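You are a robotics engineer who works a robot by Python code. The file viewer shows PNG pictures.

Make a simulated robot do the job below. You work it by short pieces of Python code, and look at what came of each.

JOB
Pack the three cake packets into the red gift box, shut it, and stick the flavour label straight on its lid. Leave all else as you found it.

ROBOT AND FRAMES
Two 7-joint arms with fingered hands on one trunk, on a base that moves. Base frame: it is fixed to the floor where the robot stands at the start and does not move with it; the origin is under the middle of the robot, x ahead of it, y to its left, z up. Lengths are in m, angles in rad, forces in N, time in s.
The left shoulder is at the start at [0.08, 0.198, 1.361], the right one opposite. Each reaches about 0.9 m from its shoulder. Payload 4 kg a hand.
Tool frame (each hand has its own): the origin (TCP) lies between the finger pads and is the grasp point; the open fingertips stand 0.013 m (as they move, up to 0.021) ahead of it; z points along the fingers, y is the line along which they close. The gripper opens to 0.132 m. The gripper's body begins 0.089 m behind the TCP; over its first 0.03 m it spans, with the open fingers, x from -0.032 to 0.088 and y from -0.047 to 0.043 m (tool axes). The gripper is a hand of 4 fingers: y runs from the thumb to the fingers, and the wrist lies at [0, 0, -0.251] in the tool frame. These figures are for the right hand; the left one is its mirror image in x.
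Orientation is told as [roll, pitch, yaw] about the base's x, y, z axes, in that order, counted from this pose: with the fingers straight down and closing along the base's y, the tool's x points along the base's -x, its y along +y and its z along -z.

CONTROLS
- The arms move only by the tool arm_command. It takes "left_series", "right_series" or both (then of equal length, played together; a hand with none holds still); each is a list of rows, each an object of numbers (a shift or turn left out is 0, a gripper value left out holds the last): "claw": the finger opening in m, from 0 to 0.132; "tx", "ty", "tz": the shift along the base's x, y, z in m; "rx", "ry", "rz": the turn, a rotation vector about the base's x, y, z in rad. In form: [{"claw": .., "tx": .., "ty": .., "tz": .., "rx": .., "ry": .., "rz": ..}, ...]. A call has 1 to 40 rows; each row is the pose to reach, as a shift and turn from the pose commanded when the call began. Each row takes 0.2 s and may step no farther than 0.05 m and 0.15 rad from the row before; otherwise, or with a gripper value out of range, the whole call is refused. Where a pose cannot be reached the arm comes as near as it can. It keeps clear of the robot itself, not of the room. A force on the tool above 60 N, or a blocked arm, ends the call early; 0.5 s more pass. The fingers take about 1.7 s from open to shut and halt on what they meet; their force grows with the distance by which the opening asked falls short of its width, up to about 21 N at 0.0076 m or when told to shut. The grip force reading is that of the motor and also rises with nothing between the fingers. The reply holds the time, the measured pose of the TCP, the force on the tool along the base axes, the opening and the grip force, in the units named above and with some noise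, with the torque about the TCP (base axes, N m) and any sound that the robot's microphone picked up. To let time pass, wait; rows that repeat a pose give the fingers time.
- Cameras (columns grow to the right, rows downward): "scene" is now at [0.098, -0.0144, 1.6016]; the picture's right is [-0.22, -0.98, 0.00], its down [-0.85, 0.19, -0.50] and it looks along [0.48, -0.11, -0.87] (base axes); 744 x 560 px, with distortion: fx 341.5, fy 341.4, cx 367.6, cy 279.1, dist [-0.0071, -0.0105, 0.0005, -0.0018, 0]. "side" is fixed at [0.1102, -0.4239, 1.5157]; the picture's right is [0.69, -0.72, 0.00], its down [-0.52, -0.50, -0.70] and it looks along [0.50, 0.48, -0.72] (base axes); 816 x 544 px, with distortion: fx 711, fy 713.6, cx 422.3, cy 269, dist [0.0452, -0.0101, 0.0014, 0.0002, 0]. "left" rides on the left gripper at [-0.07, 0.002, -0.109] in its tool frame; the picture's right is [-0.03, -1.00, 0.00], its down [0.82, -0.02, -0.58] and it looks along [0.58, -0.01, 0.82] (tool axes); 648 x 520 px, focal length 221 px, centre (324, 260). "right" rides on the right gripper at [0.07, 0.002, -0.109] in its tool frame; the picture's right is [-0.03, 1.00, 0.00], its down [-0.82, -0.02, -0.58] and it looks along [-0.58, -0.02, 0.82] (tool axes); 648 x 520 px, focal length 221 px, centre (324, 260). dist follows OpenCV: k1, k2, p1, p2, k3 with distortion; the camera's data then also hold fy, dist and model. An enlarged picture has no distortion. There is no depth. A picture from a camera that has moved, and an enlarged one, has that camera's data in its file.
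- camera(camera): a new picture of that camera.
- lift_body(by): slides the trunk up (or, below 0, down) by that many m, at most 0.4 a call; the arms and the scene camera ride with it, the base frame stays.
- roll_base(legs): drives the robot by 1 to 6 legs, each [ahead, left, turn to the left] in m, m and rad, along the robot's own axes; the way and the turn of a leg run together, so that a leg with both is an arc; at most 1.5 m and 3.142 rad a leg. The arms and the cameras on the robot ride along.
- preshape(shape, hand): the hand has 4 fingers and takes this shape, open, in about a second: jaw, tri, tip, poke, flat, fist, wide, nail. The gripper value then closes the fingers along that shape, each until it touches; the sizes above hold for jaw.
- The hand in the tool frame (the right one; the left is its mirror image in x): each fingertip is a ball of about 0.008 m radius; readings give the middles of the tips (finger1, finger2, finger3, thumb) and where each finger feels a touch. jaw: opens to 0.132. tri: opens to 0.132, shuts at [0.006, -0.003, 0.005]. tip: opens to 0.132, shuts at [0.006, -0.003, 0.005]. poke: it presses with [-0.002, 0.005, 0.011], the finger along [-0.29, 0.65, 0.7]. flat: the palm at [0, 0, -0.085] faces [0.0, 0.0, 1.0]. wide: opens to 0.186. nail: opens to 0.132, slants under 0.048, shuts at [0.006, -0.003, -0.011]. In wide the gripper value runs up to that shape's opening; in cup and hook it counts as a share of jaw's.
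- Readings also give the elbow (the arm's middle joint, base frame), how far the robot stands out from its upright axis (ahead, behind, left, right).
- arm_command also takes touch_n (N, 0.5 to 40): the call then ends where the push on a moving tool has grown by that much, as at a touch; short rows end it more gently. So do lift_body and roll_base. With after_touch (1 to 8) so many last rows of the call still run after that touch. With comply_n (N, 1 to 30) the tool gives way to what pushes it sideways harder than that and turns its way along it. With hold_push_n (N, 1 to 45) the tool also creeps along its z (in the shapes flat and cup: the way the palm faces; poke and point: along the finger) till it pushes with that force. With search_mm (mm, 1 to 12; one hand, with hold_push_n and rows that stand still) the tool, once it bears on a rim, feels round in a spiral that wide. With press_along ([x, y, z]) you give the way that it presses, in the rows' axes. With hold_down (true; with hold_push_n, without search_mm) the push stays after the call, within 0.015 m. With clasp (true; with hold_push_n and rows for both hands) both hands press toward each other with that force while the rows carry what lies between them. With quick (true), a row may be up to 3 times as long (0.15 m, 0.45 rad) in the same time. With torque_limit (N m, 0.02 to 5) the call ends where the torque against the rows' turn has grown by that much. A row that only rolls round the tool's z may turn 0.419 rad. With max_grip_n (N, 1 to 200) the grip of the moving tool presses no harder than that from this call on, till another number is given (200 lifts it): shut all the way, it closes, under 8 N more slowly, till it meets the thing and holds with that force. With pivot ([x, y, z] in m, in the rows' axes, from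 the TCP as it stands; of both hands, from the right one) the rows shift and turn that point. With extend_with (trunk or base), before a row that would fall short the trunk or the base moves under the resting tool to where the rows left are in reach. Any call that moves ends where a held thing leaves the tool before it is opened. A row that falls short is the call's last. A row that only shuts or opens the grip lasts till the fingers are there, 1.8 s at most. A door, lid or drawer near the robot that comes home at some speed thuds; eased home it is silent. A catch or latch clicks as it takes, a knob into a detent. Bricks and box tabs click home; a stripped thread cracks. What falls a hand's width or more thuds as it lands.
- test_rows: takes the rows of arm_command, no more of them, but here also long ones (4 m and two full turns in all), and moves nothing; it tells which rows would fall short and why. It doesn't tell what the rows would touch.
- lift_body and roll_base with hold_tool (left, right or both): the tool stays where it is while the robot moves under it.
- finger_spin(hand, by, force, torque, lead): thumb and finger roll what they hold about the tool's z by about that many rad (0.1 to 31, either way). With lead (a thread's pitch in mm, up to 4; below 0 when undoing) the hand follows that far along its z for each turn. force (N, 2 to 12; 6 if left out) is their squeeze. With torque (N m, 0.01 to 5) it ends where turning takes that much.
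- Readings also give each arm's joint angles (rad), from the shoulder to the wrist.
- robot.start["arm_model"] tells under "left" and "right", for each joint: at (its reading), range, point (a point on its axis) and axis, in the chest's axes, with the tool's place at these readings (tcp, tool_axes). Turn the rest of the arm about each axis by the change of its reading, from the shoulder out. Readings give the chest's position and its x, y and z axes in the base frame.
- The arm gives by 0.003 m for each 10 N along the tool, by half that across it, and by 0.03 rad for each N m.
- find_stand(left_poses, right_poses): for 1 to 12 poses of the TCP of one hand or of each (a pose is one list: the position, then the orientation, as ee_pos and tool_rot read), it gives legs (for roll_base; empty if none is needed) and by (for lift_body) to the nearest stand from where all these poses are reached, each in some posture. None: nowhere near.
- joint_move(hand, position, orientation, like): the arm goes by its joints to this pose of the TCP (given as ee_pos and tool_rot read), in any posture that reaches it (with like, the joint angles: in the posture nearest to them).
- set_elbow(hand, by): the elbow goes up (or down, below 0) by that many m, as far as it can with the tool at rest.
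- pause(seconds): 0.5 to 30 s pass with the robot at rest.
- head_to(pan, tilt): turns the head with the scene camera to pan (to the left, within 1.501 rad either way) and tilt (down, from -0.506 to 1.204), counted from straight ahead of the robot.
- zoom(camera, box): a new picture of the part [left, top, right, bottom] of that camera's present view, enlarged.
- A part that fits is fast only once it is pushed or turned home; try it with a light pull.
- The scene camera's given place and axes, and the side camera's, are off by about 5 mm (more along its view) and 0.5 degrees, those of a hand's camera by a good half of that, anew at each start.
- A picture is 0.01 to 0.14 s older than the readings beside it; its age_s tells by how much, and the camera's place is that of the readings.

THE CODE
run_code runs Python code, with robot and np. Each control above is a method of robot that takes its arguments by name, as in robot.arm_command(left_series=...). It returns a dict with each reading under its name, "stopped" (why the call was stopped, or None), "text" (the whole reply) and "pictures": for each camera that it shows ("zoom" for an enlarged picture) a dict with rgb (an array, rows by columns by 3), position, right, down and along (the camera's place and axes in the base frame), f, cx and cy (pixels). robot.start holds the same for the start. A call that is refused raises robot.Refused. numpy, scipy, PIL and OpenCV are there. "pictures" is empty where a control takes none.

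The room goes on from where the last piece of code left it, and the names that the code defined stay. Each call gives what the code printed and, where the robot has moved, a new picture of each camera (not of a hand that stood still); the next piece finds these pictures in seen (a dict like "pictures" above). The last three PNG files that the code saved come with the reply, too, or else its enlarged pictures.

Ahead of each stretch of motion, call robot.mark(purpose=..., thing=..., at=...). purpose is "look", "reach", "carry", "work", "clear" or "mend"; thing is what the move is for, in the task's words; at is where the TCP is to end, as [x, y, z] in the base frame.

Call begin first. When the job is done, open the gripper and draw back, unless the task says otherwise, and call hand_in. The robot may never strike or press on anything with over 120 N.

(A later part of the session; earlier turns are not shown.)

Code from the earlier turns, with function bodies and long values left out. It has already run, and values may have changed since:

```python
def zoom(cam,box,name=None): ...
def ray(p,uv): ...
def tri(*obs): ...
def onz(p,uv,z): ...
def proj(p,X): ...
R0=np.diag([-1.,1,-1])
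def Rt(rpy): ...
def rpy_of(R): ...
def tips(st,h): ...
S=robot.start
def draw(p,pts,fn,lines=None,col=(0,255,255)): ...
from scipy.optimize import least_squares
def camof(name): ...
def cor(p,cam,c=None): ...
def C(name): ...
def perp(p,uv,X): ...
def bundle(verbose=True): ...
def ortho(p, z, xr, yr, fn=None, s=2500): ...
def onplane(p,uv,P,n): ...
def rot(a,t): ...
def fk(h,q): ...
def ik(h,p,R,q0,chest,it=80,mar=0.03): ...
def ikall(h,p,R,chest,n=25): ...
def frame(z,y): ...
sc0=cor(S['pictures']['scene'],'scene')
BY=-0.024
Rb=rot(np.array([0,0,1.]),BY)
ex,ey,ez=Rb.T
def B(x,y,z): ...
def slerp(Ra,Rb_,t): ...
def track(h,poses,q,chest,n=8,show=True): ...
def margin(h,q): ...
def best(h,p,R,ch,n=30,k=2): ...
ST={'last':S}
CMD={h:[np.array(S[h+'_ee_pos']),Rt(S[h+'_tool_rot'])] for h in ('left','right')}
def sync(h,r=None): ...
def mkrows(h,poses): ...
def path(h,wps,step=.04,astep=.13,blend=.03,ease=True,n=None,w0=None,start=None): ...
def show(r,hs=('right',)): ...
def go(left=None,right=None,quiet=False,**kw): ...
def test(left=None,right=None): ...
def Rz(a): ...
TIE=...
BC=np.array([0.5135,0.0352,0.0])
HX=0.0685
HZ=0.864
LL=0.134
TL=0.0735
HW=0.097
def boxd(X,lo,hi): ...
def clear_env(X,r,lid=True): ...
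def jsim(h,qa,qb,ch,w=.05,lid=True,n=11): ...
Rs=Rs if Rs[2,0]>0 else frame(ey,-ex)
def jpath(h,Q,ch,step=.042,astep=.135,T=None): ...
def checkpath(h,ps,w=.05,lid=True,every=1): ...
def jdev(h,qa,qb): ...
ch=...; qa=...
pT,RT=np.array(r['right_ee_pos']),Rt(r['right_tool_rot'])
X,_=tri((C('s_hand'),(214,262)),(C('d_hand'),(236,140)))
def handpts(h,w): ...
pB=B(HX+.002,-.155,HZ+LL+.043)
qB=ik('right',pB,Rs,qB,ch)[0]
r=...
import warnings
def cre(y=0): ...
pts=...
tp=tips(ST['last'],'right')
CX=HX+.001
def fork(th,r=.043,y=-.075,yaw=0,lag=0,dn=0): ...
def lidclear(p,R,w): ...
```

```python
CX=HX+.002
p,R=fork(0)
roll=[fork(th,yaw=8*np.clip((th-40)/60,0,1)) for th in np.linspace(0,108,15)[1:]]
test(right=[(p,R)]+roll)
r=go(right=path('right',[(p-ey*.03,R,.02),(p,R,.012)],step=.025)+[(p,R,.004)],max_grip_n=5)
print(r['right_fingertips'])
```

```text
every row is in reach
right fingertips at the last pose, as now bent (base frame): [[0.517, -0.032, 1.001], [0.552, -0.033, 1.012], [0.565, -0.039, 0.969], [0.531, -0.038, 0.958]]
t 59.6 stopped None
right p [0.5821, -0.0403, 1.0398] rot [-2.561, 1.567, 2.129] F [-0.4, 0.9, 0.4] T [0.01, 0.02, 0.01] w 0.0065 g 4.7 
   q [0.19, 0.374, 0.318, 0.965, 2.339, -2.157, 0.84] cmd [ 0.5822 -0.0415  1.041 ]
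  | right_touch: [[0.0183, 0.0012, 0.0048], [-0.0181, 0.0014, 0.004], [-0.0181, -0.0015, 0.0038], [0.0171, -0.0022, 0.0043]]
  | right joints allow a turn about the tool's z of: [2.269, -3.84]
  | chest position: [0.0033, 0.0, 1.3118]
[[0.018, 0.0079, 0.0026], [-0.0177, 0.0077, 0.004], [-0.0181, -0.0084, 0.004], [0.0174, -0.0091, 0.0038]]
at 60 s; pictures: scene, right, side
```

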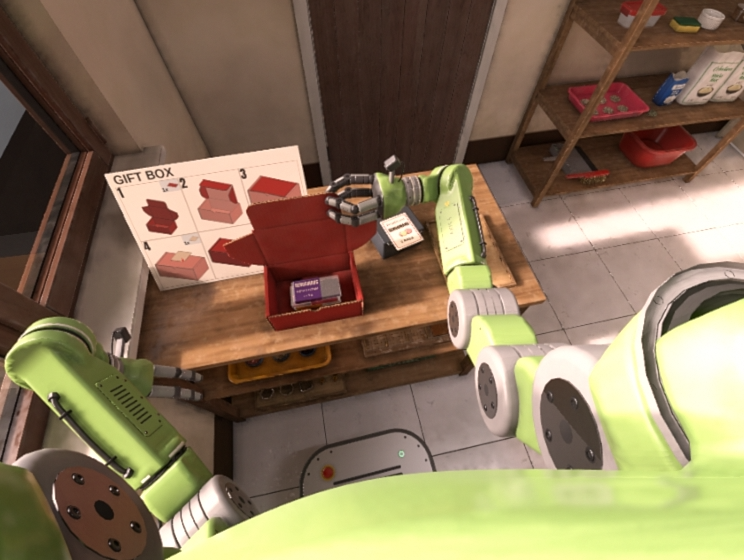

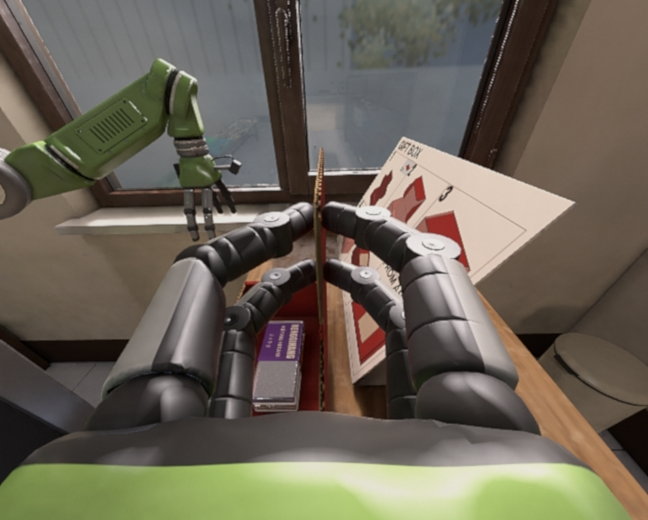

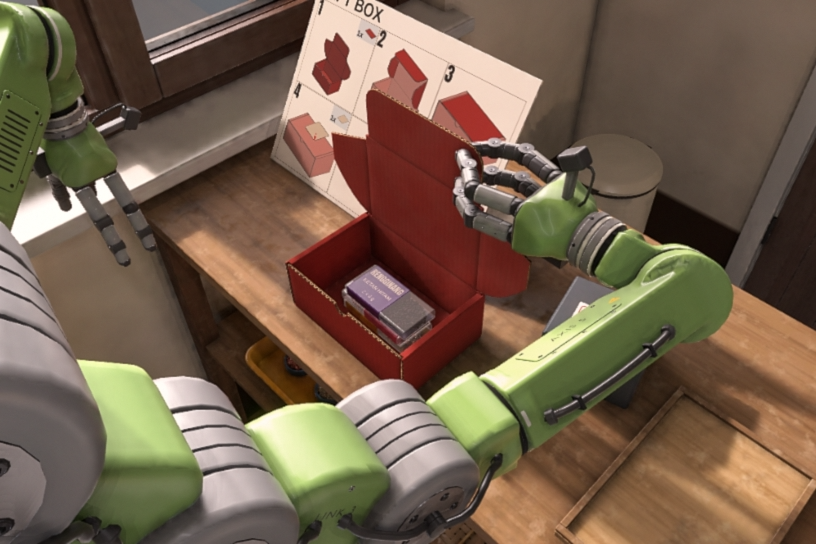

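```python
ths=np.r_[4,np.linspace(11,97,12),102,105]
roll=[fork(th,r=.0425) for th in ths]
robot.mark(purpose='work',thing='front flap of the gift box lid',at=list(roll[-1][0]))
r=go(right=roll)
print(r['right_fingertips'])
zoom('side',[270,70,570,400],'d_t1')
```

```text
t 61.0 stopped stopped in row 5 (right hand): the held thing left the tool; the commanded pose is now the measured one
right p [0.5699, -0.0417, 1.038] rot [1.583, 1.225, -0.015] F [0.0, -1.2, 0.8] T [0.0, 0.06, 0.0] w 0.0032 g 0.1 
   q [0.195, 0.323, 0.314, 1.047, 2.347, -2.161, 0.522] cmd [ 0.5699 -0.0417  1.038 ]
  | right_touch: [[0.0196, 0.0048, 0.0061], -, [-0.02, -0.006, 0.0057], -]
  | right joints allow a turn about the tool's z of: [2.618, -3.491]
  | chest position: [0.004, -0.0001, 1.3118]
  | stopped in row 5 (right hand): the held thing left the tool; the commanded pose is now the measured one
[[0.0182, 0.0123, 0.0057], [-0.0174, 0.0108, 0.006], [-0.0176, -0.0126, 0.0059], [0.0187, -0.0105, 0.0052]]
at 61 s; pictures: scene, right, side, 094_zoom.png
```

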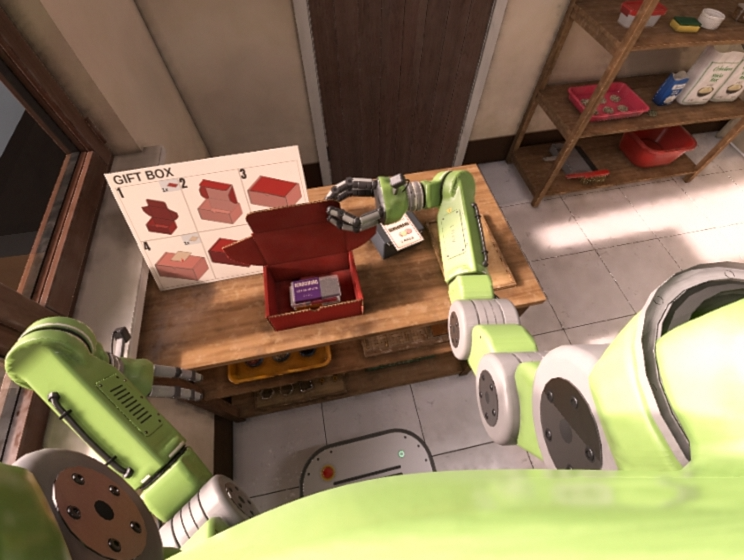

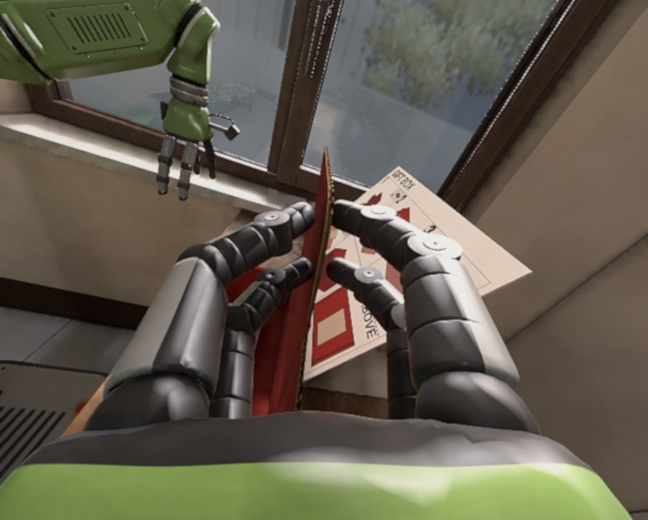

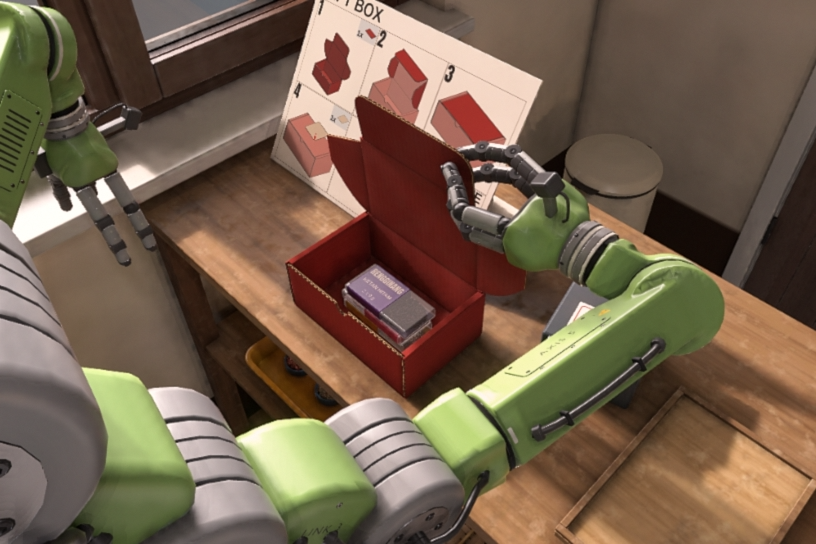

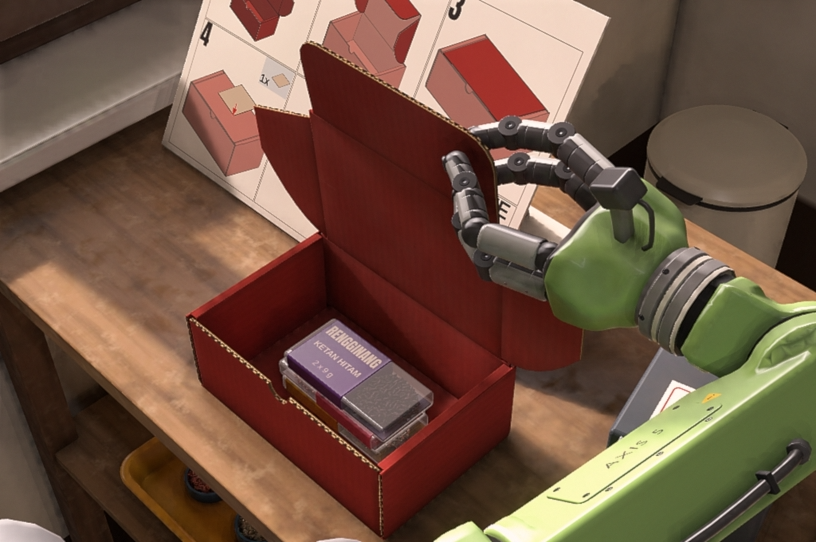

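```python
p,R=fork(20,r=.0425)
r=go(right=[(p,R,0.0)],max_grip_n=8)
print(r['right_fingertips'])
if r['right_grasp_force']>3:
    ths=np.r_[25,np.linspace(32,97,10),102,105]
    r=go(right=[fork(th,r=.0425) for th in ths])
    print(r['right_fingertips'])
zoom('side',[270,70,570,400],'d_t1')
```

```text
t 61.7 stopped None
right p [0.5676, -0.0405, 1.0394] rot [1.576, 1.22, -0.021] F [-0.3, -0.3, -0.5] T [0.01, 0.11, -0.03] w 0.0012 g 8.2 
   q [0.195, 0.316, 0.316, 1.056, 2.346, -2.159, 0.518] cmd [ 0.5676 -0.0411  1.0379]
  | right_touch: [[0.019, 0.0038, 0.0044], [-0.0165, -0.0018, 0.0042], [-0.0193, -0.0053, 0.0057], [0.0169, 0.0014, 0.0042]]
  | right joints allow a turn about the tool's z of: [2.618, -3.491]
  | chest position: [0.0033, 0.0, 1.3118]
[[0.019, 0.0096, 0.0055], [-0.0171, 0.0033, 0.0041], [-0.0179, -0.0107, 0.0053], [0.0191, -0.0044, 0.0037]]
t 64.9 stopped None
right p [0.5396, -0.04, 0.9891] rot [1.573, -0.269, -0.024] F [-1.8, 0.9, 3.5] T [0.03, 0.01, 0.03] w 0.0008 g 8.1 
   q [0.206, 0.297, 0.162, 1.136, 2.344, -2.185, -1.047] cmd [ 0.5411 -0.0405  0.987 ]
  | right_touch: [[0.0191, 0.0036, 0.0053], [-0.018, 0.0001, 0.0046], [-0.0193, -0.0035, 0.0046], [0.0173, 0.0013, 0.0039]]
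  | right joints allow a turn about the tool's z of: [4.189, -1.92]
  | chest position: [0.0013, 0.0006, 1.3129]
[[0.019, 0.0096, 0.0055], [-0.018, 0.0058, 0.004], [-0.0174, -0.0083, 0.0044], [0.0191, -0.0044, 0.0037]]
at 65 s; pictures: scene, right, side, 098_zoom.png
```

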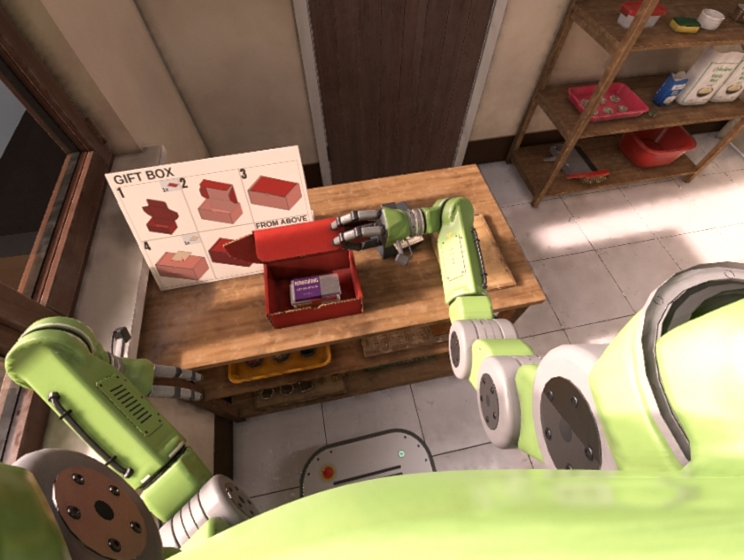

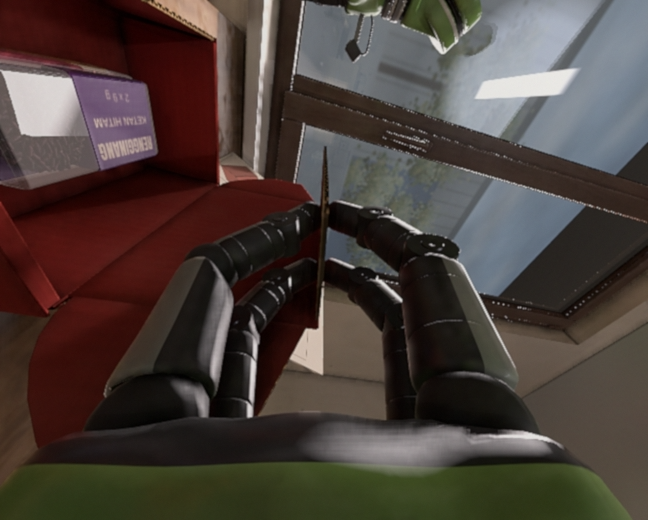

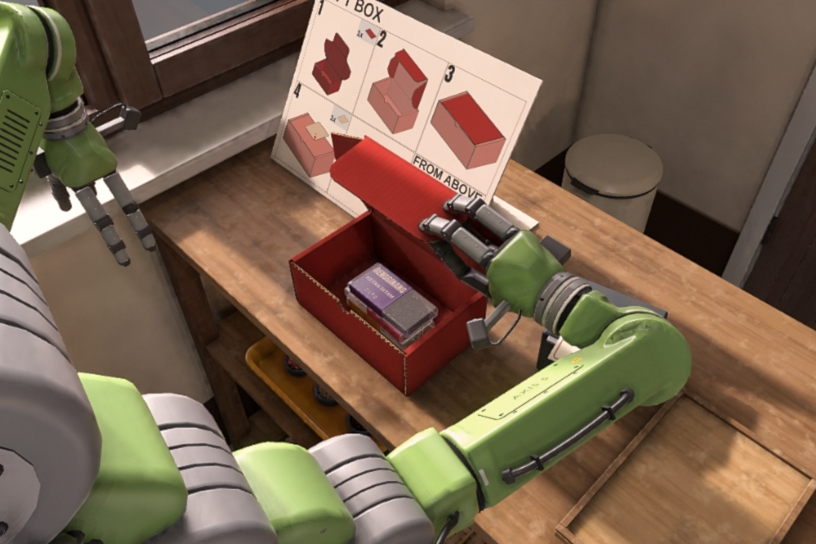

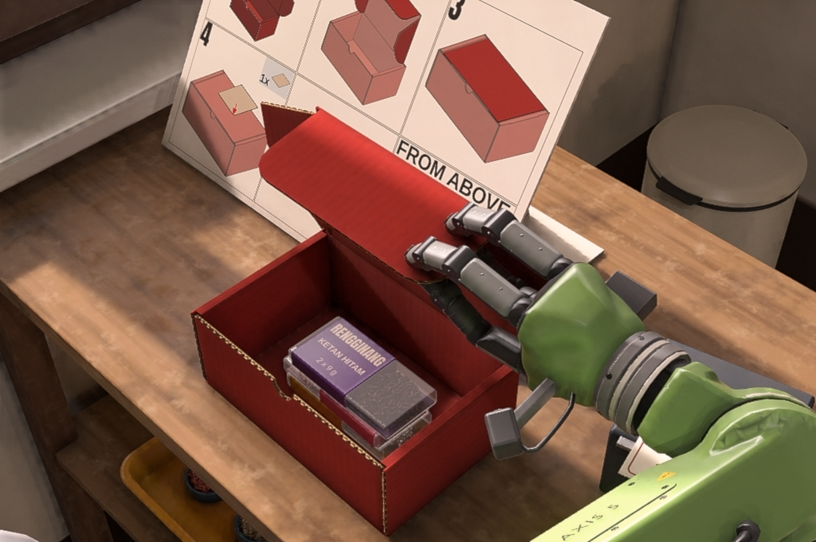

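```python
zoom('scene',[215,190,395,340],'s_t1')
zoom('side',[380,130,516,220],'d_from')
zoom('side',[270,200,500,400],'d_t1b')
def boxfit(obs):
    # obs: (pic name, uv, box coords)
    def res(x):
        Rr=Rz(x[2]);return np.concatenate([perp(C(n),uv,np.array([x[0],x[1],0])+Rr@np.array(X)) for n,uv,X in obs])
    s=least_squares(res,[BC[0],BC[1],BY]);print('box',s.x,'rms',np.sqrt(np.mean(s.fun**2)));return s.x
def inbox(X): return (np.array(X)-BC)@Rb
for i in (0,1,2,3,4,5,6,20,21,22,23): print(i,inbox(tri(*[(C(n),uv) for n,uv in TIE[i].items()])[0]))
```

```text
0 [-0.0687  0.1066  0.8638]
1 [0.0687 0.1062 0.8643]
2 [0.0676 0.096  0.9991]
3 [ 0.068  -0.0972  0.9985]
4 [0.0691 0.1686 0.9648]
5 [-0.0703  0.1072  0.7862]
6 [0.0637 0.0989 0.7882]
20 [-0.0691 -0.109   0.8667]
21 [-0.068  -0.1076  0.7822]
22 [ 0.0677 -0.11    0.8651]
23 [ 0.0697 -0.1684  0.965 ]
at 65 s; pictures: 100_zoom.png, 101_zoom.png, 102_zoom.png
```

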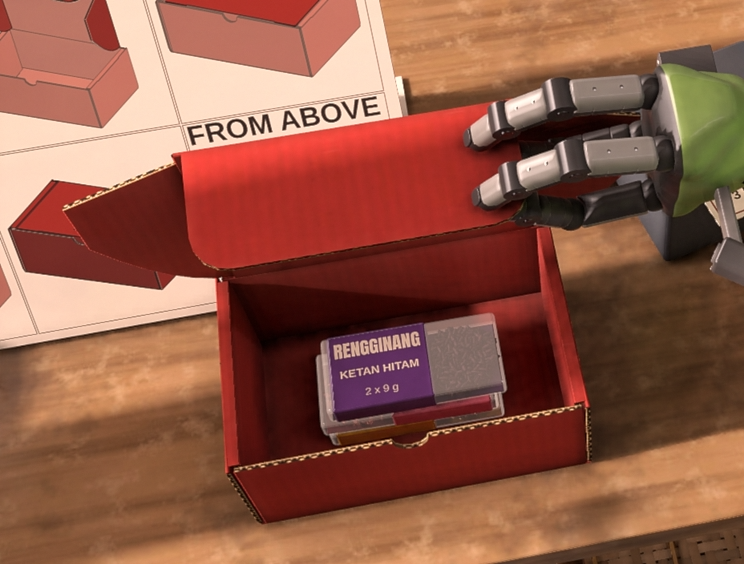

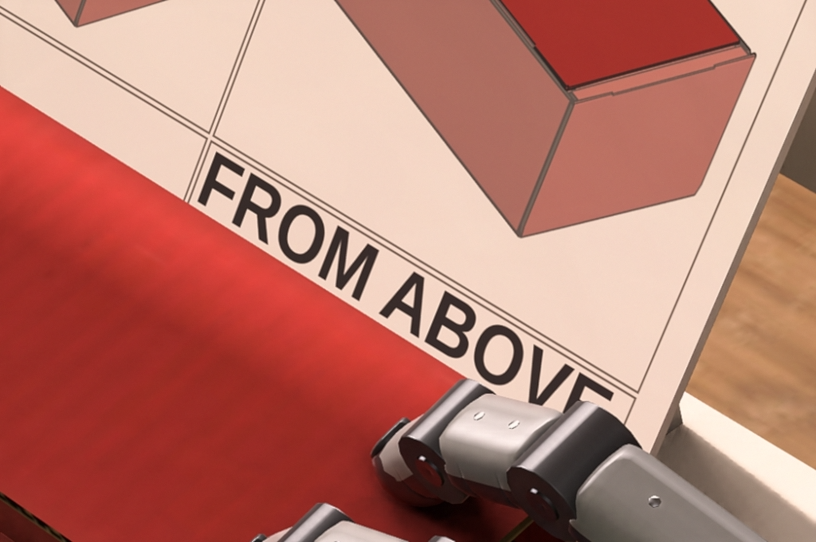

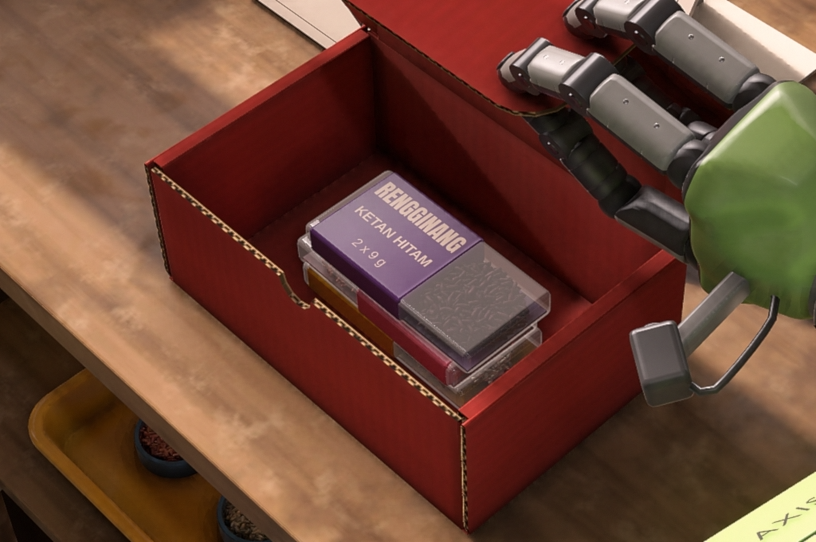

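```python
FLt=(-.0687,.1066,.8638);FRt=(-.0691,-.109,.8655);FLb=(-.0703,.1072,.7855);FRb=(-.068,-.1076,.783);BLt=(.0687,.1062,.8643)
bx=boxfit([('s_t1',(231,470),FLt),('s_t1',(587,402),FRt),('s_t1',(263,523),FLb),('s_t1',(588,461),FRb),('d_t1b',(152,166),FLt),('d_t1b',(464,421),FRt),('d_t1b',(468,531),FRb),('d_t1b',(170,278),FLb)])
print('lid TL',inbox(tri((C('s_t1'),(173,154)),(C('d_t1'),(318,108)))[0]),'Ltip',inbox(tri((C('s_t1'),(64,209)),(C('d_t1'),(262,102)))[0]))
def setbox(x):
    global BC,BY,Rb,ex,ey,ez
    BC=np.array([x[0],x[1],0]);BY=x[2];Rb=Rz(BY);ex,ey,ez=Rb.T
setbox(bx)
HZ=.8645
def lidframe(al):
    # al: degrees closed from upright; returns hinge, up-along-lid, inward normal
    a=np.radians(al);return B(.0695,0,HZ),-ex*np.sin(a)+ez*np.cos(a),-ex*np.cos(a)-ez*np.sin(a)
SF=[(0,.001),(.018,.003),(.048,.024),(.071,.06),(.071,.10),(0,.124)]
TK=[(-.093,0),(-.093,.055),(-.087,.068),(-.075,.0735),(.075,.0735),(.087,.068),(.093,.055),(.093,0)]
def model(al=0,th=0,pl=0,pr=0):
    H,U,N=lidframe(al);M={}
    M['lid']=[H-ey*.097,H+ey*.097,H+ey*.097+U*LL,H-ey*.097+U*LL]
    t=np.radians(th);u=U*np.cos(t)+N*np.sin(t)
    M['tuck']=[H+U*LL+ey*y+u*r for y,r in TK]
    for nm,sg,ph in(('L',1,pl),('R',-1,pr)):
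        d=sg*ey*np.cos(np.radians(ph))+N*np.sin(np.radians(ph))
        M[nm]=[H+sg*ey*.097+d*s+U*h for s,h in SF]
    M['rim']=[B(x,y,HZ) for x,y in((-.069,-.1095),(-.069,.1095),(.069,.1095),(.069,-.1095))]
    return {k:np.array(v) for k,v in M.items()}
def drawmodel(name,M,fn,pts=()):
    draw(C(name),list(pts),fn,lines=[(P[i],P[(i+1)%len(P)]) for P in M.values() for i in range(len(P))])
def polyd(X,P):
    n=np.cross(P[1]-P[0],P[-1]-P[0]);n/=np.linalg.norm(n);c=P.mean(0)
    inside=np.ones(len(X),bool);de=np.full(len(X),9.)
    for i in range(len(P)):
        a,b=P[i],P[(i+1)%len(P)];e=b-a;m=np.cross(n,e);m*=np.sign(m@(c-a))
        inside&=(X-a)@m>=0
        t=np.clip((X-a)@e/(e@e),0,1);de=np.minimum(de,np.linalg.norm(X-a-t[:,None]*e,axis=1))
    return np.where(inside,np.abs((X-P[0])@n),de)
def clr(h,p,R,w,M):
    Pn,rr=handpts(h,w);X=p+Pn@R.T;d=clear_env(X,rr,lid=False)
    for k in('lid','tuck','L','R'): d[k]=(polyd(X,M[k])-rr-.0013).min()
    return {k:round(float(v),3) for k,v in d.items()}
def sweep(sg,phi,psi,al=0,s=.056,hh=.057,pitch=12,off=0,cam=1):
    # sg=+1 left flap/left hand; cam=+1: camera on the far side, -1: on the robot's side
    H,U,N=lidframe(al);a=sg*ey;ph,ps=np.radians(phi),np.radians(psi)
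    d=a*np.cos(ph)+N*np.sin(ph);m=a*np.sin(ph)-N*np.cos(ph)
    ball=H+a*.097+U*hh+d*s+m*(.0095+off)
    g=-a*np.cos(ps)+ex*np.sin(ps);near=-a*np.sin(ps)-ex*np.cos(ps)
    z=g*np.cos(np.radians(pitch))-ez*np.sin(np.radians(pitch))
    x=near*cam*sg
    R=np.array([x,np.cross(z,x),z]).T
    return ball-near*.018-z*.005,R
AL=2
ql=np.array(ST['last']['left_joint angles']);ch=np.array(ST['last']['chest position'])
for cam in(1,-1):
    q=None
    for phi,psi in[(0,15),(30,20),(60,28),(90,38),(115,48),(135,58)]:
        p,R=sweep(1,phi,psi,AL,cam=cam)
        if q is None: q=([x for x in best('left',p,R,ch,k=1) if x[5]<0]+[ql])[0]
        q,e=ik('left',p,R,q,ch)
        print(cam,phi,np.round(p,3),np.round(q,2),round(e,3),clr('left',p,R,0,model(AL,103,phi,0)))
drawmodel('s_t1',model(AL,101,0,0),'a.png')
```

```text
box [ 0.5189  0.0357 -0.0232] rms 0.0005671738130969133
lid TL [0.0688 0.0976 0.9961] Ltip [0.0686 0.1681 0.9657]
1 0 [0.616 0.196 0.923] [ 0.46  0.66  0.12  0.54  2.05 -2.14  2.02] 0.0 {'table': 0.097, 'box': 0.058, 'disp': 0.325, 'card': 0.024, 'sill': 0.068, 'lid': 0.046, 'tuck': 0.078, 'L': -0.005, 'R': 0.239}
1 30 [0.586 0.195 0.922] [ 0.49  0.33  0.32  0.81  2.07 -2.12  2.16] 0.0 {'table': 0.096, 'box': 0.055, 'disp': 0.329, 'card': 0.06, 'sill': 0.075, 'lid': 0.045, 'tuck': 0.072, 'L': -0.0, 'R': 0.237}
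1 60 [0.56  0.181 0.921] [ 0.5   0.04  0.44  1.08  2.   -1.96  2.19] 0.0 {'table': 0.096, 'box': 0.045, 'disp': 0.319, 'card': 0.09, 'sill': 0.091, 'lid': 0.043, 'tuck': 0.054, 'L': -0.001, 'R': 0.223}
1 90 [0.544 0.157 0.921] [ 0.46 -0.21  0.5   1.32  1.86 -1.68  2.15] 0.0 {'table': 0.095, 'box': 0.029, 'disp': 0.296, 'card': 0.104, 'sill': 0.113, 'lid': 0.03, 'tuck': 0.034, 'L': -0.002, 'R': 0.2}
1 115 [0.542 0.134 0.921] [ 0.35 -0.38  0.51  1.48  1.69 -1.34  2.1 ] 0.0 {'table': 0.095, 'box': 0.018, 'disp': 0.272, 'card': 0.108, 'sill': 0.148, 'lid': 0.021, 'tuck': 0.016, 'L': -0.002, 'R': 0.176}
1 135 [0.547 0.117 0.921] [ 0.2  -0.49  0.51  1.58  1.5  -0.95  2.08] 0.0 {'table': 0.095, 'box': 0.015, 'disp': 0.253, 'card': 0.105, 'sill': 0.188, 'lid': 0.016, 'tuck': 0.005, 'L': -0.002, 'R': 0.157}
-1 0 [0.616 0.196 0.923] [ 0.46  0.69  0.03  0.62  2.06 -2.15 -1.1 ] 0.0 {'table': 0.097, 'box': 0.058, 'disp': 0.325, 'card': 0.039, 'sill': 0.068, 'lid': 0.046, 'tuck': 0.078, 'L': -0.005, 'R': 0.239}
-1 30 [0.586 0.195 0.922] [ 0.49  0.38  0.19  0.92  2.08 -2.13 -0.95] 0.0 {'table': 0.096, 'box': 0.055, 'disp': 0.329, 'card': 0.067, 'sill': 0.075, 'lid': 0.045, 'tuck': 0.072, 'L': -0.0, 'R': 0.237}
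-1 60 [0.56  0.181 0.921] [ 0.5   0.11  0.28  1.2   2.01 -1.97 -0.92] 0.0 {'table': 0.096, 'box': 0.045, 'disp': 0.319, 'card': 0.09, 'sill': 0.091, 'lid': 0.043, 'tuck': 0.054, 'L': -0.001, 'R': 0.223}
-1 90 [0.544 0.157 0.921] [ 0.46 -0.13  0.32  1.44  1.86 -1.69 -0.96] 0.0 {'table': 0.095, 'box': 0.029, 'disp': 0.296, 'card': 0.104, 'sill': 0.113, 'lid': 0.03, 'tuck': 0.034, 'L': -0.002, 'R': 0.2}
-1 115 [0.542 0.134 0.921] [ 0.35 -0.29  0.33  1.6   1.68 -1.34 -1.01] 0.0 {'table': 0.095, 'box': 0.018, 'disp': 0.272, 'card': 0.108, 'sill': 0.148, 'lid': 0.021, 'tuck': 0.016, 'L': -0.002, 'R': 0.176}
-1 135 [0.547 0.117 0.921] [ 0.2  -0.4   0.34  1.7   1.48 -0.97 -1.02] 0.0 {'table': 0.095, 'box': 0.015, 'disp': 0.253, 'card': 0.105, 'sill': 0.188, 'lid': 0.016, 'tuck': 0.005, 'L': -0.002, 'R': 0.157}
at 65 s; pictures: a.png
```

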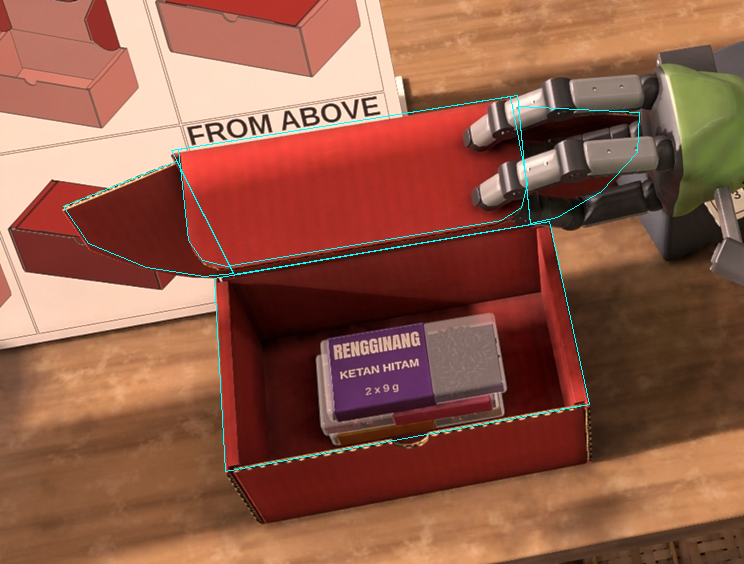

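```python
Mnow=model(AL,101,0,0)
def jclr(h,qa,qb,w,M,n=15):
    out={}
    for t in np.linspace(0,1,n):
        p,R,_,_=fk(h,qa+(qb-qa)*t)
        for k,v in clr(h,p+ch,R,w,M).items(): out[k]=min(out.get(k,9),v)
    return out
def pclr(h,ps,w,M):
    out={}
    for q in ps:
        for k,v in clr(h,q[0],q[1],q[2] if len(q)>2 and q[2] is not None else w,M).items(): out[k]=min(out.get(k,9),v)
    return out
print('left now',ST['last']['left_ee_pos'],ql)
lc2=C('s_card')
for nm,(p,R) in {'a':(np.array([.58,.29,.96]),sweep(1,0,45,AL,pitch=8)[1]),'b':(np.array([.61,.28,.95]),sweep(1,0,35,AL,pitch=10)[1]),'c':(np.array([.58,.31,1.0]),sweep(1,0,65,AL,pitch=5)[1])}.items():
    q2,e=ik('left',p,R,[.5,.04,.44,1.08,2,-1.96,2.19],ch)
    print(nm,np.round(q2,2),round(e,4),'direct',np.round(jdev('left',ql,q2),3),jclr('left',ql,q2,0,Mnow))
    for q1 in ([.1,-.55,.7,1.55,2.3,.8,2.3],[.1,-.6,.8,1.55,2.3,1.2,2.4],[.05,-.6,.9,1.55,2.2,1.7,2.5]):
        q1=np.array(q1);p1,R1,_,_=fk('left',q1)
        print('    ',np.round(p1+ch,3),np.round(R1[:,2],2),np.round(jdev('left',q1,q2),3),jclr('left',q1,q2,0,Mnow))
```

```text
left now [0.3213, 0.3613, 0.8815] [ 0.599 -0.585  0.956  1.663  1.932  2.768  2.904]
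a [ 0.69  0.04  0.46  1.12  2.   -1.82  2.2 ] 0.0 direct [0.34  0.004 0.919] {'table': 0.095, 'box': 0.148, 'disp': 0.421, 'card': 0.085, 'sill': -0.016, 'lid': 0.133, 'tuck': 0.138, 'L': 0.063, 'R': 0.326}
     [0.558 0.341 0.911] [ 0.79  0.46 -0.41] [0.129 0.    0.34 ] {'table': 0.09, 'box': 0.097, 'disp': 0.402, 'card': 0.08, 'sill': 0.033, 'lid': 0.127, 'tuck': 0.123, 'L': 0.058, 'R': 0.306}
     [0.511 0.347 0.876] [ 0.6   0.48 -0.64] [0.149 0.    0.44 ] {'table': 0.064, 'box': 0.083, 'disp': 0.402, 'card': 0.083, 'sill': 0.033, 'lid': 0.13, 'tuck': 0.134, 'L': 0.063, 'R': 0.308}
     [0.467 0.32  0.868] [ 0.38  0.43 -0.82] [0.177 0.    0.543] {'table': 0.059, 'box': 0.073, 'disp': 0.375, 'card': 0.079, 'sill': 0.033, 'lid': 0.133, 'tuck': 0.116, 'L': 0.063, 'R': 0.291}
b [ 0.63  0.31  0.36  0.85  2.04 -1.96  2.16] 0.0 direct [0.347 0.005 0.96 ] {'table': 0.091, 'box': 0.136, 'disp': 0.406, 'card': 0.038, 'sill': -0.02, 'lid': 0.124, 'tuck': 0.134, 'L': 0.054, 'R': 0.318}
     [0.558 0.341 0.911] [ 0.79  0.46 -0.41] [0.125 0.    0.35 ] {'table': 0.09, 'box': 0.097, 'disp': 0.395, 'card': 0.039, 'sill': 0.017, 'lid': 0.12, 'tuck': 0.123, 'L': 0.053, 'R': 0.306}
     [0.511 0.347 0.876] [ 0.6   0.48 -0.64] [0.145 0.    0.453] {'table': 0.064, 'box': 0.083, 'disp': 0.399, 'card': 0.037, 'sill': 0.017, 'lid': 0.124, 'tuck': 0.129, 'L': 0.054, 'R': 0.308}
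     [0.467 0.32  0.868] [ 0.38  0.43 -0.82] [0.173 0.    0.56 ] {'table': 0.059, 'box': 0.073, 'disp': 0.375, 'card': 0.031, 'sill': 0.017, 'lid': 0.124, 'tuck': 0.116, 'L': 0.054, 'R': 0.291}
c [ 0.68 -0.24  0.57  1.43  1.79 -1.38  2.2 ] 0.0001 direct [0.32  0.002 0.856] {'table': 0.095, 'box': 0.183, 'disp': 0.446, 'card': 0.115, 'sill': -0.011, 'lid': 0.151, 'tuck': 0.155, 'L': 0.085, 'R': 0.345}
     [0.558 0.341 0.911] [ 0.79  0.46 -0.41] [0.097 0.    0.304] {'table': 0.09, 'box': 0.097, 'disp': 0.402, 'card': 0.095, 'sill': 0.082, 'lid': 0.144, 'tuck': 0.123, 'L': 0.081, 'R': 0.306}
     [0.511 0.347 0.876] [ 0.6   0.48 -0.64] [0.12  0.    0.402] {'table': 0.064, 'box': 0.083, 'disp': 0.402, 'card': 0.112, 'sill': 0.082, 'lid': 0.151, 'tuck': 0.134, 'L': 0.085, 'R': 0.308}
     [0.467 0.32  0.868] [ 0.38  0.43 -0.82] [0.15  0.    0.501] {'table': 0.059, 'box': 0.073, 'disp': 0.375, 'card': 0.115, 'sill': 0.082, 'lid': 0.151, 'tuck': 0.116, 'L': 0.085, 'R': 0.291}
at 65 s; pictures: none, as the robot has not moved
```

```python
sd0=cor(S['pictures']['side'],'side')
print('frame foot',onz(sd0,(150,108),.83),onz(sd0,(290,48),.83),onz(sd0,(5,195),.83),onz(sc0,(103,163),.83))
r=ST['last'];CMD['left']=[np.array(r['left_ee_pos']),R0.copy()]
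q1=np.array([.06,-.55,.8,1.55,2.3,1.2,2.4]);p1,R1,_,_=fk('left',q1);p1=p1+ch;print(p1,R1[:,2])
ps=path('left',[(p1,R1,0.0)],step=.035,astep=.1);print(len(ps),pclr('left',ps,0,Mnow));test(left=ps)
p2,R2=np.array([.60,.275,.97]),sweep(1,0,52,AL,pitch=8)[1]
q2,e=ik('left',p2,R2,[.5,.04,.44,1.08,2,-1.96,2.19],ch)
print(q2,e,np.round(jdev('left',q1,q2),3),jclr('left',q1,q2,0,Mnow))
```

```text
frame foot [0.5372 0.6331 0.83  ] [0.8289 0.6188 0.83  ] [0.2682 0.5855 0.83  ] [1.1752 0.6604 0.83  ]
[0.5375 0.3307 0.8986] [ 0.6516  0.4578 -0.6049]
23 {'table': 0.069, 'box': 0.076, 'disp': 0.379, 'card': 0.107, 'sill': 0.041, 'lid': 0.139, 'tuck': 0.102, 'L': 0.079, 'R': 0.289}
every row is in reach
left fingertips at the last pose, as now bent (base frame): [[0.592, 0.28, 0.913], [0.598, 0.306, 0.938], [0.488, 0.386, 0.88], [0.482, 0.36, 0.855]]
[ 0.6224 -0.0541  0.4964  1.2315  1.8682 -1.5833  2.1829] 3.2972755687858256e-06 [0.149 0.    0.414] {'table': 0.087, 'box': 0.077, 'disp': 0.386, 'card': 0.079, 'sill': 0.07, 'lid': 0.116, 'tuck': 0.112, 'L': 0.047, 'R': 0.294}
at 65 s; pictures: scene, side
```

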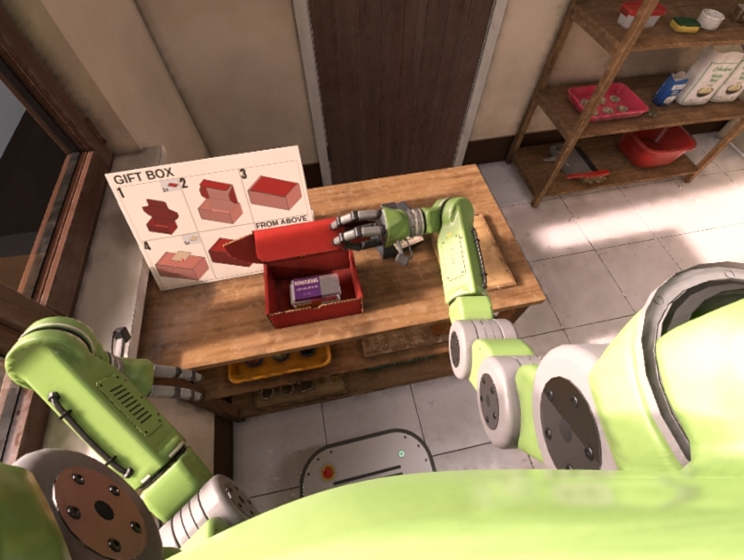

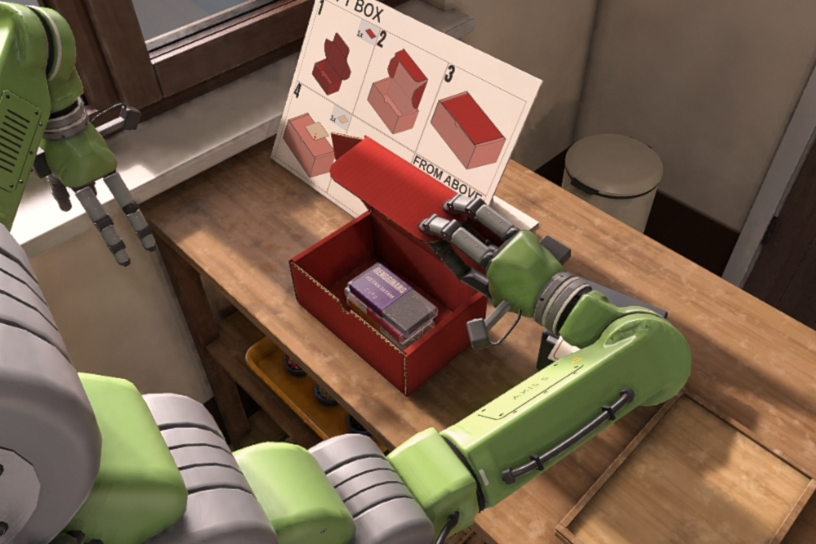

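```python
pc_,Rc_=sweep(1,0,22,AL,off=.012)
robot.mark(purpose='reach',thing='left flap of the gift box lid',at=list(pc_))
ps=path('left',[(p1,R1,0.003)],step=.04,astep=.125)
r=go(left=ps,right=[(*CMD['right'],0.0)],max_grip_n=18)
qa=np.array(r['left_joint angles']);ch=np.array(r['chest position'])
q2,e=ik('left',p2,R2,q2,ch);dv=jdev('left',qa,q2);cl=jclr('left',qa,q2,0,Mnow);print(np.round(dv,3),cl)
if dv[0]<.18 and min(cl.values())>.03:
    r=robot.joint_move(hand='left',position=list(map(float,p2)),orientation=list(map(float,rpy_of(R2))),like=list(map(float,q2)))
    ST['last']=r;CMD['left']=[p2.copy(),R2.copy()];show(r,('left','right'))
```

```text
t 69.9 stopped None
left p [0.536, 0.3295, 0.8997] rot [0.575, 0.767, -1.772] F [0.5, 0.7, -0.2] T [0.0, 0.02, 0.01] w 0.0032 g 0.1 
   q [0.054, -0.405, 0.529, 1.749, 2.285, 1.279, 2.342] cmd [0.5375 0.3307 0.8986]
right p [0.5387, -0.0412, 0.9893] rot [1.573, -0.269, -0.024] F [-1.1, 1.3, 2.7] T [0.09, -0.02, 0.03] w 0.0008 g 18.2 
   q [0.206, 0.297, 0.161, 1.136, 2.344, -2.185, -1.049] cmd [ 0.5411 -0.0405  0.987 ]
  | right_touch: [[0.0188, 0.0027, 0.0055], [-0.0175, 0.0004, 0.0042], [-0.0195, -0.0028, 0.0048], [0.0183, -0.0003, 0.0035]]
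  | left joints allow a turn about the tool's z of: [5.585, -0.698]
  | right joints allow a turn about the tool's z of: [4.189, -1.92]
  | chest position: [0.0017, 0.0003, 1.313]
[0.158 0.    0.43 ] {'table': 0.09, 'box': 0.077, 'disp': 0.385, 'card': 0.079, 'sill': 0.07, 'lid': 0.116, 'tuck': 0.11, 'L': 0.047, 'R': 0.293}
t 73.7 stopped None
left p [0.6, 0.2757, 0.9698] rot [-1.43, -0.001, 0.881] F [0.1, -0.7, -0.7] T [0.03, 0.04, 0.02] w 0.0032 g 0.0 
   q [0.625, -0.047, 0.476, 1.255, 1.871, -1.593, 2.194] cmd [0.6   0.275 0.97 ]
right p [0.5387, -0.041, 0.9892] rot [1.571, -0.269, -0.024] F [-0.7, 0.9, 2.5] T [0.03, -0.02, -0.02] w 0.0007 g 17.8 
   q [0.208, 0.297, 0.162, 1.138, 2.344, -2.185, -1.049] cmd [ 0.5411 -0.0405  0.987 ]
  | right_touch: [[0.0191, 0.0026, 0.0048], [-0.0182, 0.0, 0.0039], [-0.0187, -0.0034, 0.0057], [0.0177, -0.0001, 0.0039]]
  | chest position: [0.0015, 0.0013, 1.3122]
at 74 s; pictures: scene, left, side
```

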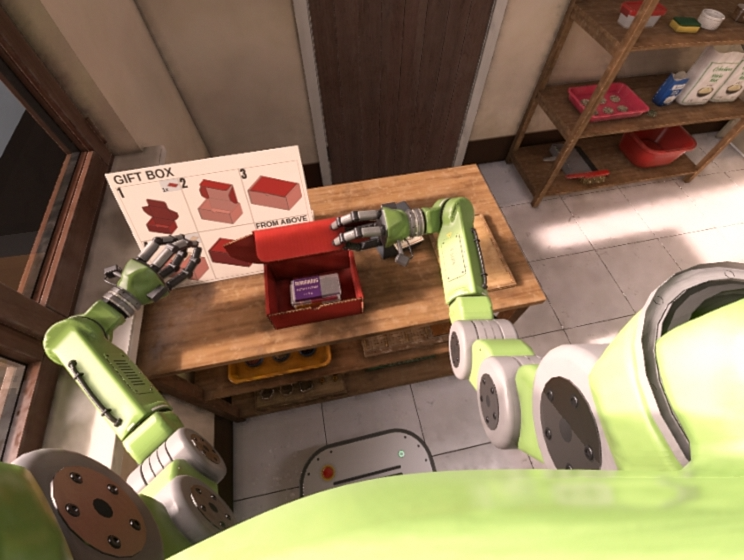

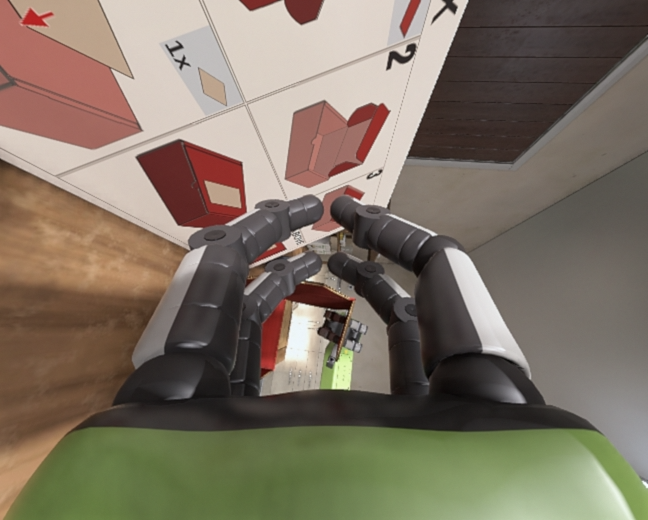

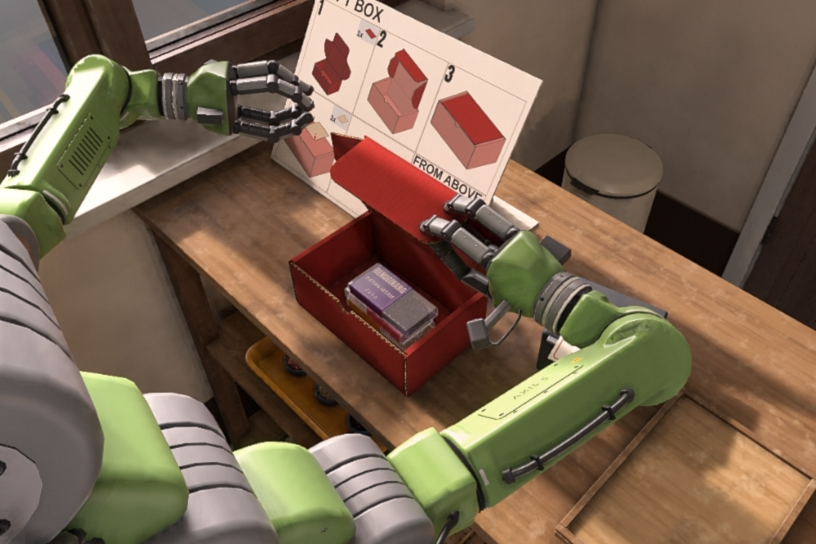

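```python
def psi_of(phi): return np.interp(phi,[0,30,60,90,115,135,150],[20,23,29,38,48,58,70])
pc_,Rc_=sweep(1,0,20,AL,off=.014)
app=path('left',[(pc_+ey*.045+ez*.008,sweep(1,0,28,AL)[1]),(pc_,Rc_)],step=.03,astep=.12,blend=.02)
print(len(app),pclr('left',app,.003,Mnow))
phis=np.r_[0,np.linspace(8,112,12),117,120]
sw=[sweep(1,f,psi_of(f),AL) for f in phis]
t=robot.test_rows(left_series=mkrows('left',app+sw))['text'];print(t)
cl=pclr('left',app,.003,Mnow)
if 'every row' in t and cl['card']>.012 and cl['L']>.003:
    r=go(left=app)
    robot.mark(purpose='work',thing='left flap of the gift box lid',at=list(sw[-1][0]))
    r=go(left=sw);show(r,('right',))
    zoom('scene',[190,190,390,340],'s_l1');drawmodel('s_l1',model(AL,101,120,0),'a.png')
```

```text
7 {'table': 0.097, 'box': 0.061, 'disp': 0.321, 'card': 0.022, 'sill': 0.043, 'lid': 0.05, 'tuck': 0.079, 'L': 0.007, 'R': 0.24}
every row is in reach
left fingertips at the last pose, as now bent (base frame): [[0.557, 0.141, 0.911], [0.534, 0.114, 0.911], [0.536, 0.111, 0.928], [0.56, 0.138, 0.929]]
t 75.6 stopped None
left p [0.6258, 0.1984, 0.9243] rot [-1.358, 0.003, 0.325] F [-0.1, 0.1, 1.0] T [0.02, -0.04, -0.01] w 0.0032 g 0.0 
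   q [0.464, 0.541, 0.213, 0.63, 2.023, -2.047, 2.047] cmd [0.6289 0.197  0.9233]
  | right_touch: [[0.0193, 0.0026, 0.0051], [-0.0176, -0.0007, 0.0035], [-0.0188, -0.0019, 0.0052], [0.0181, -0.0004, 0.0042]]
  | left joints allow a turn about the tool's z of: [5.061, -1.222]
  | chest position: [0.004, 0.0012, 1.314]
t 79.1 stopped None
left p [0.5423, 0.1287, 0.9216] rot [-1.358, -0.001, 0.855] F [-0.4, 1.4, -1.1] T [0.0, 0.02, -0.02] w 0.0032 g 0.1 
   q [0.326, -0.424, 0.532, 1.508, 1.649, -1.255, 2.091] cmd [0.5431 0.1294 0.9206]
  | left_touch: [-, -, [0.0226, -0.0076, 0.0153], -]
  | right_touch: [[0.0193, 0.003, 0.005], [-0.0182, 0.0002, 0.0029], [-0.0194, -0.0025, 0.005], [0.0177, 0.0004, 0.0036]]
  | left joints allow a turn about the tool's z of: [5.061, -1.047]
  | chest position: [0.0031, 0.0006, 1.3129]
t 79.1 stopped None
right p [0.5398, -0.0412, 0.9882] rot [1.571, -0.271, -0.023] F [-0.7, -0.1, 2.6] T [-0.04, -0.04, 0.04] w 0.0008 g 18.4 
   q [0.208, 0.298, 0.161, 1.134, 2.344, -2.187, -1.047] cmd [ 0.5411 -0.0405  0.987 ]
  | left_touch: [-, -, [0.0226, -0.0076, 0.0153], -]
  | right_touch: [[0.0193, 0.003, 0.005], [-0.0182, 0.0002, 0.0029], [-0.0194, -0.0025, 0.005], [0.0177, 0.0004, 0.0036]]
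  | left joints allow a turn about the tool's z of: [5.061, -1.047]
  | chest position: [0.0031, 0.0006, 1.3129]
at 79 s; pictures: scene, left, side, a.png
```

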